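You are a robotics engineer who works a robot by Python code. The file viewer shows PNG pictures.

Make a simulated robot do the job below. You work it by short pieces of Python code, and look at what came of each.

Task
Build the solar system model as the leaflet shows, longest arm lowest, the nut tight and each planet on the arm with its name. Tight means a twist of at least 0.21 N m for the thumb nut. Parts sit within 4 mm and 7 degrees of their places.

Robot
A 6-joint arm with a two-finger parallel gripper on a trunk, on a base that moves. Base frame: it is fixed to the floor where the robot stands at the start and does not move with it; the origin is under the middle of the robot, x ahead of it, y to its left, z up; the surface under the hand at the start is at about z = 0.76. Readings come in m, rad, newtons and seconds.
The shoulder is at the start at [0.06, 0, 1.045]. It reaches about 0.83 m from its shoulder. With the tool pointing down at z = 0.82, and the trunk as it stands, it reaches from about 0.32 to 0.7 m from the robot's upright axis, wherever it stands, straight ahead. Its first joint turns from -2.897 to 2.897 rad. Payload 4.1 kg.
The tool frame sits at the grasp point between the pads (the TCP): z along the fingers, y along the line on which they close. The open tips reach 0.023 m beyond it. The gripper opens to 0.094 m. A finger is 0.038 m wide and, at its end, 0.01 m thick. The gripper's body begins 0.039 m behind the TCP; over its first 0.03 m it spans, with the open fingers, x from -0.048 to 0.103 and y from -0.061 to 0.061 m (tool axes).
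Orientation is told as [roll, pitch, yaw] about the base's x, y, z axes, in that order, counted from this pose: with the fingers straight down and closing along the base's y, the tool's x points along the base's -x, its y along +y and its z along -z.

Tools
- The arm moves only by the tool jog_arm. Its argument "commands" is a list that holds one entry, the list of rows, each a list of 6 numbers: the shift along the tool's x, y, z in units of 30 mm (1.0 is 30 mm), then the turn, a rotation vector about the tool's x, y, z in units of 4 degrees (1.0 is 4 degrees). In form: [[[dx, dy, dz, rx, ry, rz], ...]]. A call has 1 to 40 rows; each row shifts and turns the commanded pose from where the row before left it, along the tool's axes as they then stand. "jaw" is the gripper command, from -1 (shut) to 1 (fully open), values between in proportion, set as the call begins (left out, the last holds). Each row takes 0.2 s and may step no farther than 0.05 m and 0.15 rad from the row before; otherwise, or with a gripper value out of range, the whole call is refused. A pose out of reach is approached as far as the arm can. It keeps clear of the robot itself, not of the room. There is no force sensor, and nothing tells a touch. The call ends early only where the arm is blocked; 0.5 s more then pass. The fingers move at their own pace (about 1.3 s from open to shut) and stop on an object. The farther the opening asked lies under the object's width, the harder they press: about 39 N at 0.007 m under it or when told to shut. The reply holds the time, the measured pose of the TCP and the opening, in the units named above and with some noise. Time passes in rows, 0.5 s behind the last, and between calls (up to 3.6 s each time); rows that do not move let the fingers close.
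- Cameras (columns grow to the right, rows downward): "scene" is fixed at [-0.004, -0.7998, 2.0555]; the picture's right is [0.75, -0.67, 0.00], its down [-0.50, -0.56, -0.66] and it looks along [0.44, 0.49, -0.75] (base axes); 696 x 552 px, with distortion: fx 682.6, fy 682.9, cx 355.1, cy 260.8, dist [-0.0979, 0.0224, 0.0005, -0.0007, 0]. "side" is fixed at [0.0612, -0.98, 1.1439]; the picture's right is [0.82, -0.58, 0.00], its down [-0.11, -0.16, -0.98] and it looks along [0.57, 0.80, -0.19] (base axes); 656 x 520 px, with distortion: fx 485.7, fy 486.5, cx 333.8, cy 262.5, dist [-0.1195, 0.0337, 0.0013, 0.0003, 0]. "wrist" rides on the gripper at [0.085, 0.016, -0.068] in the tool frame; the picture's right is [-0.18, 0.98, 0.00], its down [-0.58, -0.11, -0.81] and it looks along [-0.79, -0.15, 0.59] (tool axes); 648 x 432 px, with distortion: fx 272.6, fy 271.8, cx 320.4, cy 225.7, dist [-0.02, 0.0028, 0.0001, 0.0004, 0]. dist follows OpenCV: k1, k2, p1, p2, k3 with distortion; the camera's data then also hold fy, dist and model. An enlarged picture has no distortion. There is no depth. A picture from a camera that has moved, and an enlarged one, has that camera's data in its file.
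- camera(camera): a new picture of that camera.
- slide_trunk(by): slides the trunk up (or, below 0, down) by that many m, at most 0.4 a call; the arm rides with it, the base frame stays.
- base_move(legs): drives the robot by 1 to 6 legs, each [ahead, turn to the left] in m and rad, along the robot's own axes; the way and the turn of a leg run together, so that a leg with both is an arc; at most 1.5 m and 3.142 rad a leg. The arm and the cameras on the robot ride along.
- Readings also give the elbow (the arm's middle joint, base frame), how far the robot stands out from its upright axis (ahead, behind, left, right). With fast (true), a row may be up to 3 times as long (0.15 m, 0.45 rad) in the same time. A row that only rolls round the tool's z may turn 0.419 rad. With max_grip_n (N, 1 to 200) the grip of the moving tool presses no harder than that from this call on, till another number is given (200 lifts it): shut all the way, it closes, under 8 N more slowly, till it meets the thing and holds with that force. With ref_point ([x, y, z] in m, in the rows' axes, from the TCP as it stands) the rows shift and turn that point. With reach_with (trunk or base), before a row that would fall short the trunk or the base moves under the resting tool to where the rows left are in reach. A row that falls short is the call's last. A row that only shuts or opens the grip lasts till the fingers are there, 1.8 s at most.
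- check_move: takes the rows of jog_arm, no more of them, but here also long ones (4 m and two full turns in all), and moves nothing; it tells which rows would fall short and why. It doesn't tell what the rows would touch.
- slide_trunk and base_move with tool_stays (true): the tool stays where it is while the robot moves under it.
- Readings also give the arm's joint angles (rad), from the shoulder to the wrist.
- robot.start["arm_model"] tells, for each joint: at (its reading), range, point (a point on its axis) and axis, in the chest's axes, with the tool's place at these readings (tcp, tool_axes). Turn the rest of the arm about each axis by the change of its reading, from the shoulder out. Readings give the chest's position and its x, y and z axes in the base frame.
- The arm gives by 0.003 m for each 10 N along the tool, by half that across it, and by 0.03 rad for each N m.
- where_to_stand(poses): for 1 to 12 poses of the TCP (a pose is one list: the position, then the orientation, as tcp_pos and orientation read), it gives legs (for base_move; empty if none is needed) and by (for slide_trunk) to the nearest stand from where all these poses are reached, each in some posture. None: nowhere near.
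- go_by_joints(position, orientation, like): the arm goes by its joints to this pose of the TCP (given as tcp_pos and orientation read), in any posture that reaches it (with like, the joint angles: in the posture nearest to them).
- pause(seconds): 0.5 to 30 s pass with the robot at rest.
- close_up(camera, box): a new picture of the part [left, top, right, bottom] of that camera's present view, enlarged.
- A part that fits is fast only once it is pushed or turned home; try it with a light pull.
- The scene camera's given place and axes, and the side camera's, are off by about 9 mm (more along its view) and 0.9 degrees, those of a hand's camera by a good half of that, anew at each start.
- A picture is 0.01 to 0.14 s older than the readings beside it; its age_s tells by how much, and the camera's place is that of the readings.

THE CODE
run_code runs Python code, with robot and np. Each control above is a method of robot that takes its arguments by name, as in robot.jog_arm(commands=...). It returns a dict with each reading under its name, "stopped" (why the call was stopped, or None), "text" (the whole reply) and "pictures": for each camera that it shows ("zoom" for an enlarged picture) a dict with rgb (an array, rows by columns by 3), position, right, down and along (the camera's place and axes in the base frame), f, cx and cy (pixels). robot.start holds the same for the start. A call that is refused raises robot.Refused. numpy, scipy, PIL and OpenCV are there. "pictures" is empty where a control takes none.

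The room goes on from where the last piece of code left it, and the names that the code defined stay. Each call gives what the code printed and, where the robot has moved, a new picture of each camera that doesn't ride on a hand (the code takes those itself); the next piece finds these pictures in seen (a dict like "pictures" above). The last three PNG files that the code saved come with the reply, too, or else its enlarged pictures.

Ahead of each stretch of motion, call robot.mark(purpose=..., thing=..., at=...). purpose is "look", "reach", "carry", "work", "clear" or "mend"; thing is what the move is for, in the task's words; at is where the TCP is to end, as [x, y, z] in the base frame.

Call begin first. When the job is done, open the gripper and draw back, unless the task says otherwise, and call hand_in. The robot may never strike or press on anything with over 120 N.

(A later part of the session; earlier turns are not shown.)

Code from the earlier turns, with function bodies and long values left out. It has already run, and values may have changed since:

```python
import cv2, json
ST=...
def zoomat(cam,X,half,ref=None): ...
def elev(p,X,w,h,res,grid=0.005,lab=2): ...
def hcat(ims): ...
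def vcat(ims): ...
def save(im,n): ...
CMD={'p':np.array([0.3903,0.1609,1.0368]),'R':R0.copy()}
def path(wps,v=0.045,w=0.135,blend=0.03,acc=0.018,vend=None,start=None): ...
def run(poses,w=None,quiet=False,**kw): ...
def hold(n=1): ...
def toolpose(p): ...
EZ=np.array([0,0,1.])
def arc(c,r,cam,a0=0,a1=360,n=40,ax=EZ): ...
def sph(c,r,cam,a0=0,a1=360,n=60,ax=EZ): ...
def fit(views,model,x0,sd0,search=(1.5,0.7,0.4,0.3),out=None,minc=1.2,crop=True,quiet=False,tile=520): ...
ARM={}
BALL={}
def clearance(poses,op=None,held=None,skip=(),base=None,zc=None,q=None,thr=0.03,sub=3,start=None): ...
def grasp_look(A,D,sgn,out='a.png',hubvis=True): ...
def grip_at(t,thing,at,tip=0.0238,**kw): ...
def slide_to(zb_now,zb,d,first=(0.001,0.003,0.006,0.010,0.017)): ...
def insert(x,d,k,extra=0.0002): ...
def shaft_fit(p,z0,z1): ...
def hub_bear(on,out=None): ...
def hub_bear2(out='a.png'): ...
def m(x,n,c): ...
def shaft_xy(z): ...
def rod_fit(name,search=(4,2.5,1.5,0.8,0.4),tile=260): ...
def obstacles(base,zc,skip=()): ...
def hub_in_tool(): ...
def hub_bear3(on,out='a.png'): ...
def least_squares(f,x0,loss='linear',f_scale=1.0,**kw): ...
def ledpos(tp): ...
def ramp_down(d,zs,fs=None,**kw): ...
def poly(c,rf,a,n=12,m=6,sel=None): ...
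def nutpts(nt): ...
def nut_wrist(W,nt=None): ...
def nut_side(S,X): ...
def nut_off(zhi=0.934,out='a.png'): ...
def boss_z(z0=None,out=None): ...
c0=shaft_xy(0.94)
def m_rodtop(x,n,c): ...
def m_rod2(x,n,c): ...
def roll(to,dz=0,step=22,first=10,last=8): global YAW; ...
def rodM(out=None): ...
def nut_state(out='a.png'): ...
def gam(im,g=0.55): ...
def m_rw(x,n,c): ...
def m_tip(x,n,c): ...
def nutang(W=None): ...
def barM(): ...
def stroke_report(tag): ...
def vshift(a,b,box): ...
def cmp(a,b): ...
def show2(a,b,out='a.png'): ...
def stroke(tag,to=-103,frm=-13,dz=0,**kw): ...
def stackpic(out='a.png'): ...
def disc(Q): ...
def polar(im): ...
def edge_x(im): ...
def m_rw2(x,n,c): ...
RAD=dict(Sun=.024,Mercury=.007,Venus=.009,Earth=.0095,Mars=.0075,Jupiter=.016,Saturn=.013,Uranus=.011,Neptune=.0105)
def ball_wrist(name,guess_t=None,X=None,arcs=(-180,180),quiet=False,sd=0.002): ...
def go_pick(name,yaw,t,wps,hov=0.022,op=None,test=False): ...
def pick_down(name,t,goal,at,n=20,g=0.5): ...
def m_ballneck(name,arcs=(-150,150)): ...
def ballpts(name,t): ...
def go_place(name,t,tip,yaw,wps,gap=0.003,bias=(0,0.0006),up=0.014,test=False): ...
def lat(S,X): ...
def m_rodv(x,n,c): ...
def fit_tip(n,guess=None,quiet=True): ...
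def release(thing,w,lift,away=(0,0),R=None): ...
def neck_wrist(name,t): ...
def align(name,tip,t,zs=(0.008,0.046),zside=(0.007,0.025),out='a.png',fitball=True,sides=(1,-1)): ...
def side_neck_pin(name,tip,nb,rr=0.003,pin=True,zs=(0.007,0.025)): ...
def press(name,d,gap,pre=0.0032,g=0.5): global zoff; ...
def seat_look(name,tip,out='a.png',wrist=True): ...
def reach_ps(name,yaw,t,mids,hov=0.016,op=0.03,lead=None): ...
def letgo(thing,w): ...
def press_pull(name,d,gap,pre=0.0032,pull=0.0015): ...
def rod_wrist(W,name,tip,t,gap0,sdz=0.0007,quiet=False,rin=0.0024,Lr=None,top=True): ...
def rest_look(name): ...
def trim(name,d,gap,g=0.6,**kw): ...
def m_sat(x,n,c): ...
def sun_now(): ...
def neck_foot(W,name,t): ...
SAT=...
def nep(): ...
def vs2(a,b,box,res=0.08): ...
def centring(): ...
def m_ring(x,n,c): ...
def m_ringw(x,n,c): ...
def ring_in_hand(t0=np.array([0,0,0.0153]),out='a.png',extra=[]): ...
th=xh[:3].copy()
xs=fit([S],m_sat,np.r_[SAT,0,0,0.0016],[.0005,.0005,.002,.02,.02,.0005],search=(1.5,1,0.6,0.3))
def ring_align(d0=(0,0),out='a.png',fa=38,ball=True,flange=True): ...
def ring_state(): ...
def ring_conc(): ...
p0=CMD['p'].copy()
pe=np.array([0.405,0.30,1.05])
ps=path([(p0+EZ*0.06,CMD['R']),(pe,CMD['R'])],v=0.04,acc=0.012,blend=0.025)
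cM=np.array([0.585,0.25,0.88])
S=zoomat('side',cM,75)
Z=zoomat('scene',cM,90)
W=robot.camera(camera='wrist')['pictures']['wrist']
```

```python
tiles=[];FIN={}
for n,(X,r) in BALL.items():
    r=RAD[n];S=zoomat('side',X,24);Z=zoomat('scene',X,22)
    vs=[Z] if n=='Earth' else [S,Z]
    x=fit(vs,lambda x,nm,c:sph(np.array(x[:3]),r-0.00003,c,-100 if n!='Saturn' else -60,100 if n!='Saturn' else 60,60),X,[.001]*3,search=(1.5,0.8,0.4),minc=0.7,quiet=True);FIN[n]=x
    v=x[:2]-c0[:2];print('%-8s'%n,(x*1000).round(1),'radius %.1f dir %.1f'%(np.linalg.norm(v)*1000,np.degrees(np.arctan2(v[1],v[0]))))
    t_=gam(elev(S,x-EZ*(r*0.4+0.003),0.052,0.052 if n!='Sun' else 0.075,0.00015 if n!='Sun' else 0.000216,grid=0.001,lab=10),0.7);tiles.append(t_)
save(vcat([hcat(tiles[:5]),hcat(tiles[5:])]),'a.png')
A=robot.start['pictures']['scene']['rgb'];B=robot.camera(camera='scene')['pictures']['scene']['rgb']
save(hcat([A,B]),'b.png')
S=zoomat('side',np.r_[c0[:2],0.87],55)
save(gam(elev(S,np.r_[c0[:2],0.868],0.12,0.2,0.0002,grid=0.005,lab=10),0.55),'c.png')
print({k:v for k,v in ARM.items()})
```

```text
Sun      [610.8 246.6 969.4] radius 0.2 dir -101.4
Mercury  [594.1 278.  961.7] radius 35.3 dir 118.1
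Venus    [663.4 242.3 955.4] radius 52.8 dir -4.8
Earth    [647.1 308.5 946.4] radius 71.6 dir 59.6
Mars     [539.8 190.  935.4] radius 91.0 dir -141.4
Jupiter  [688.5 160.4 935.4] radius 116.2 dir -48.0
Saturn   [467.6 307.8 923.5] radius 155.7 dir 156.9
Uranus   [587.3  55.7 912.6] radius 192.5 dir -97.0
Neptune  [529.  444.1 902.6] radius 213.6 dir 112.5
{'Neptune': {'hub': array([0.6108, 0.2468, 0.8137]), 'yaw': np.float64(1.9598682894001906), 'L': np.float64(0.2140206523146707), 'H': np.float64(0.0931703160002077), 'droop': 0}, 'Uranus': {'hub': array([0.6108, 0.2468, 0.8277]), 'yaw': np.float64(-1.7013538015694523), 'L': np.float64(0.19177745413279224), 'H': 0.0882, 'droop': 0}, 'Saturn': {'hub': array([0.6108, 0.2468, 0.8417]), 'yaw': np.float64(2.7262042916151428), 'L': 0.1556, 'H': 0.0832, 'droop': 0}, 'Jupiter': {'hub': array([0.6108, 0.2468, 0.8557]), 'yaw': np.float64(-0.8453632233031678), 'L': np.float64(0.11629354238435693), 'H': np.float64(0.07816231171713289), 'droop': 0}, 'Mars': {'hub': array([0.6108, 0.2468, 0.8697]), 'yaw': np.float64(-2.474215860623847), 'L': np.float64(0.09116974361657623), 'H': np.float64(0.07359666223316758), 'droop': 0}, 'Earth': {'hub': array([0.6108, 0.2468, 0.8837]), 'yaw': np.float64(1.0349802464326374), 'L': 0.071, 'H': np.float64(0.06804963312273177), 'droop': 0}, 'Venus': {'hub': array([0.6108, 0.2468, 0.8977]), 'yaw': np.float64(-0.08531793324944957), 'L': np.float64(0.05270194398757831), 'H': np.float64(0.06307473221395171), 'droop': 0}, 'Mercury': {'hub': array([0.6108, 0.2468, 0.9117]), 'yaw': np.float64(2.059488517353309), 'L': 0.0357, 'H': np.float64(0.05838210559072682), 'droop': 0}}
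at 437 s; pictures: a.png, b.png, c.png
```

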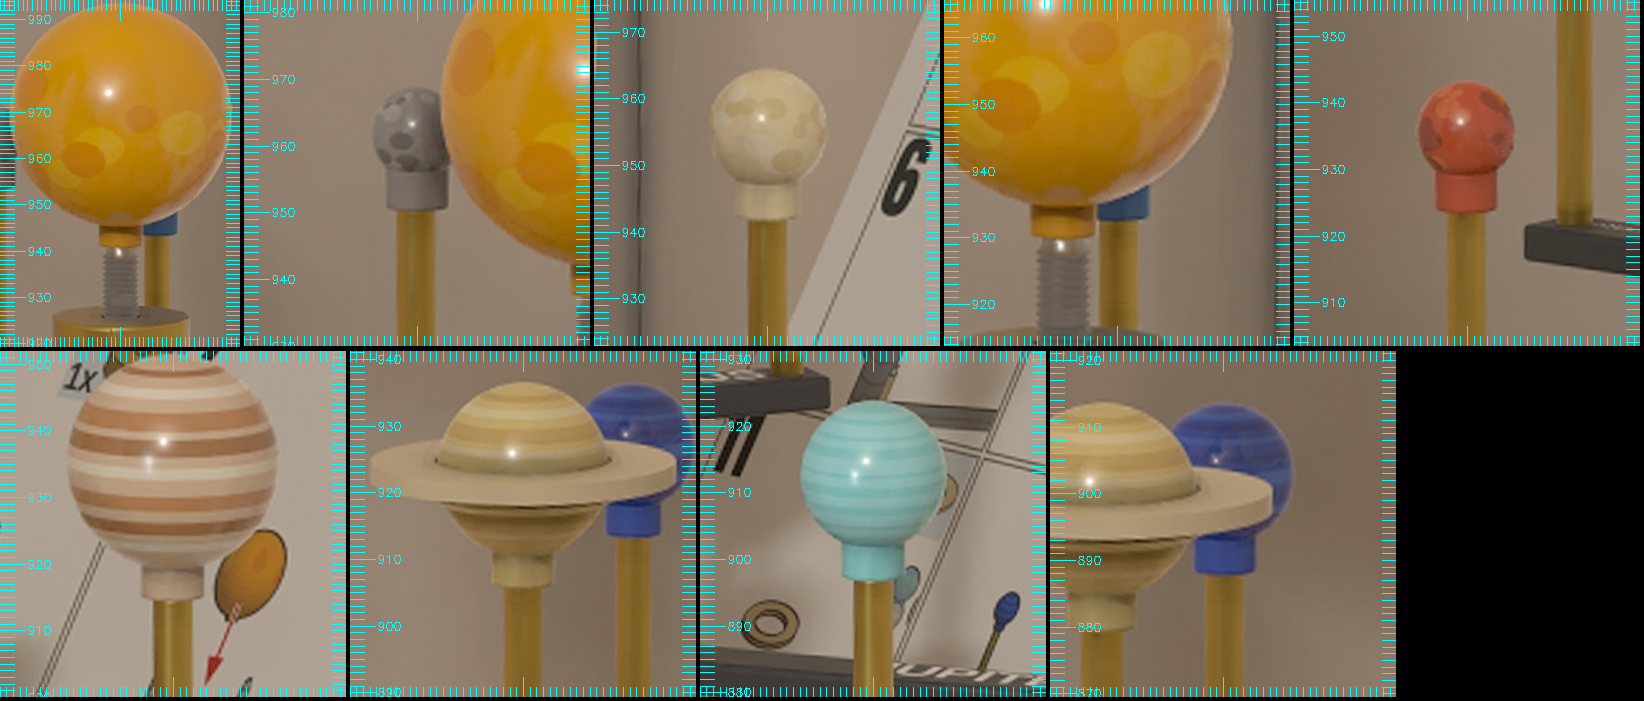

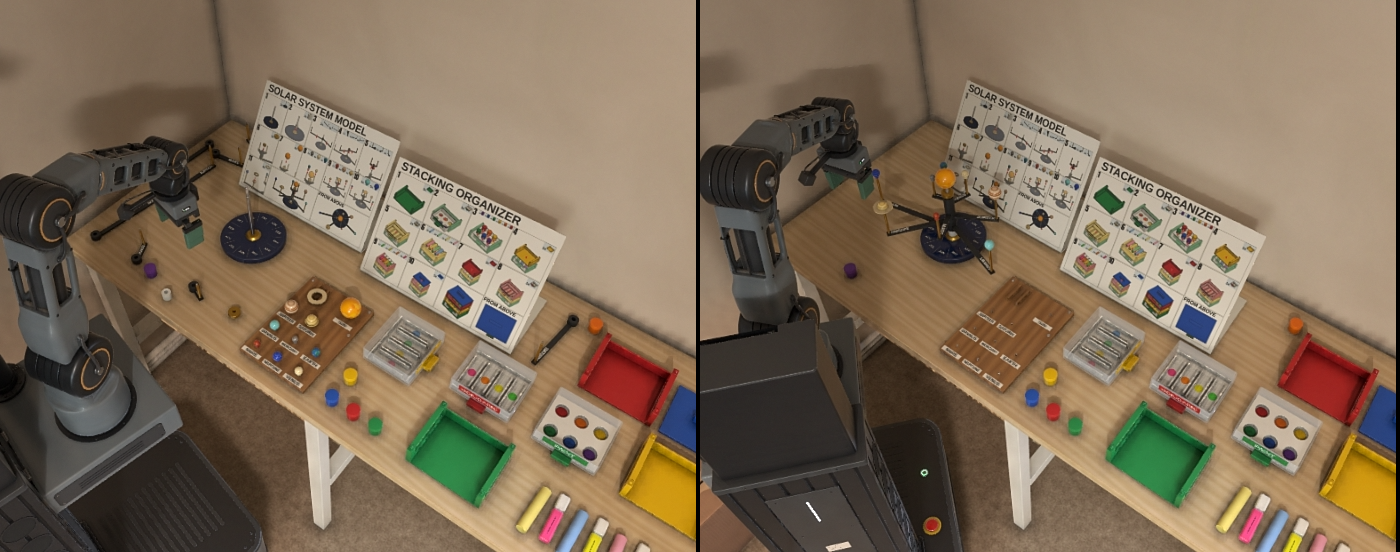

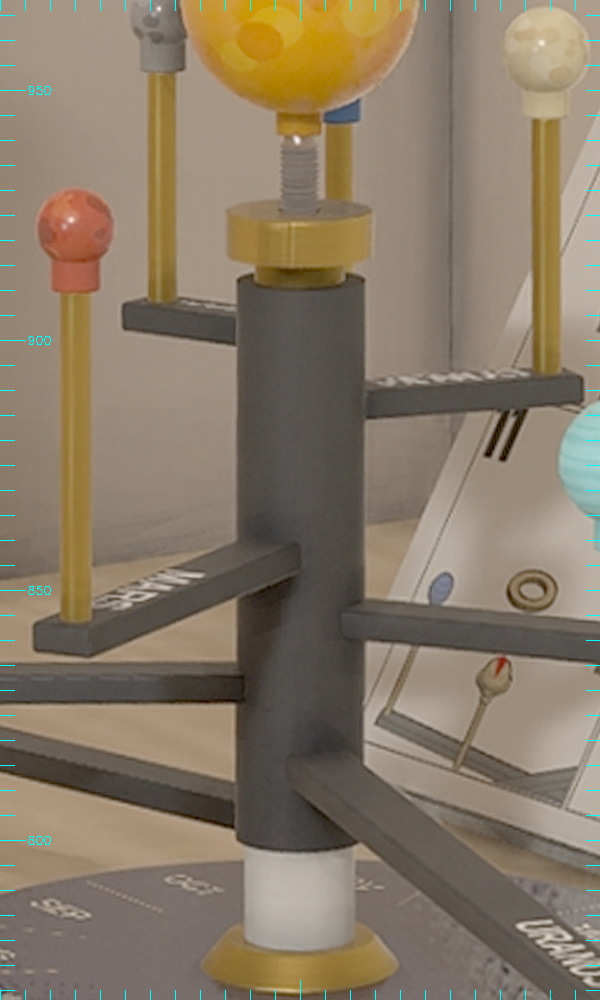

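Request:
hand_in()

```text
Handed in.
```

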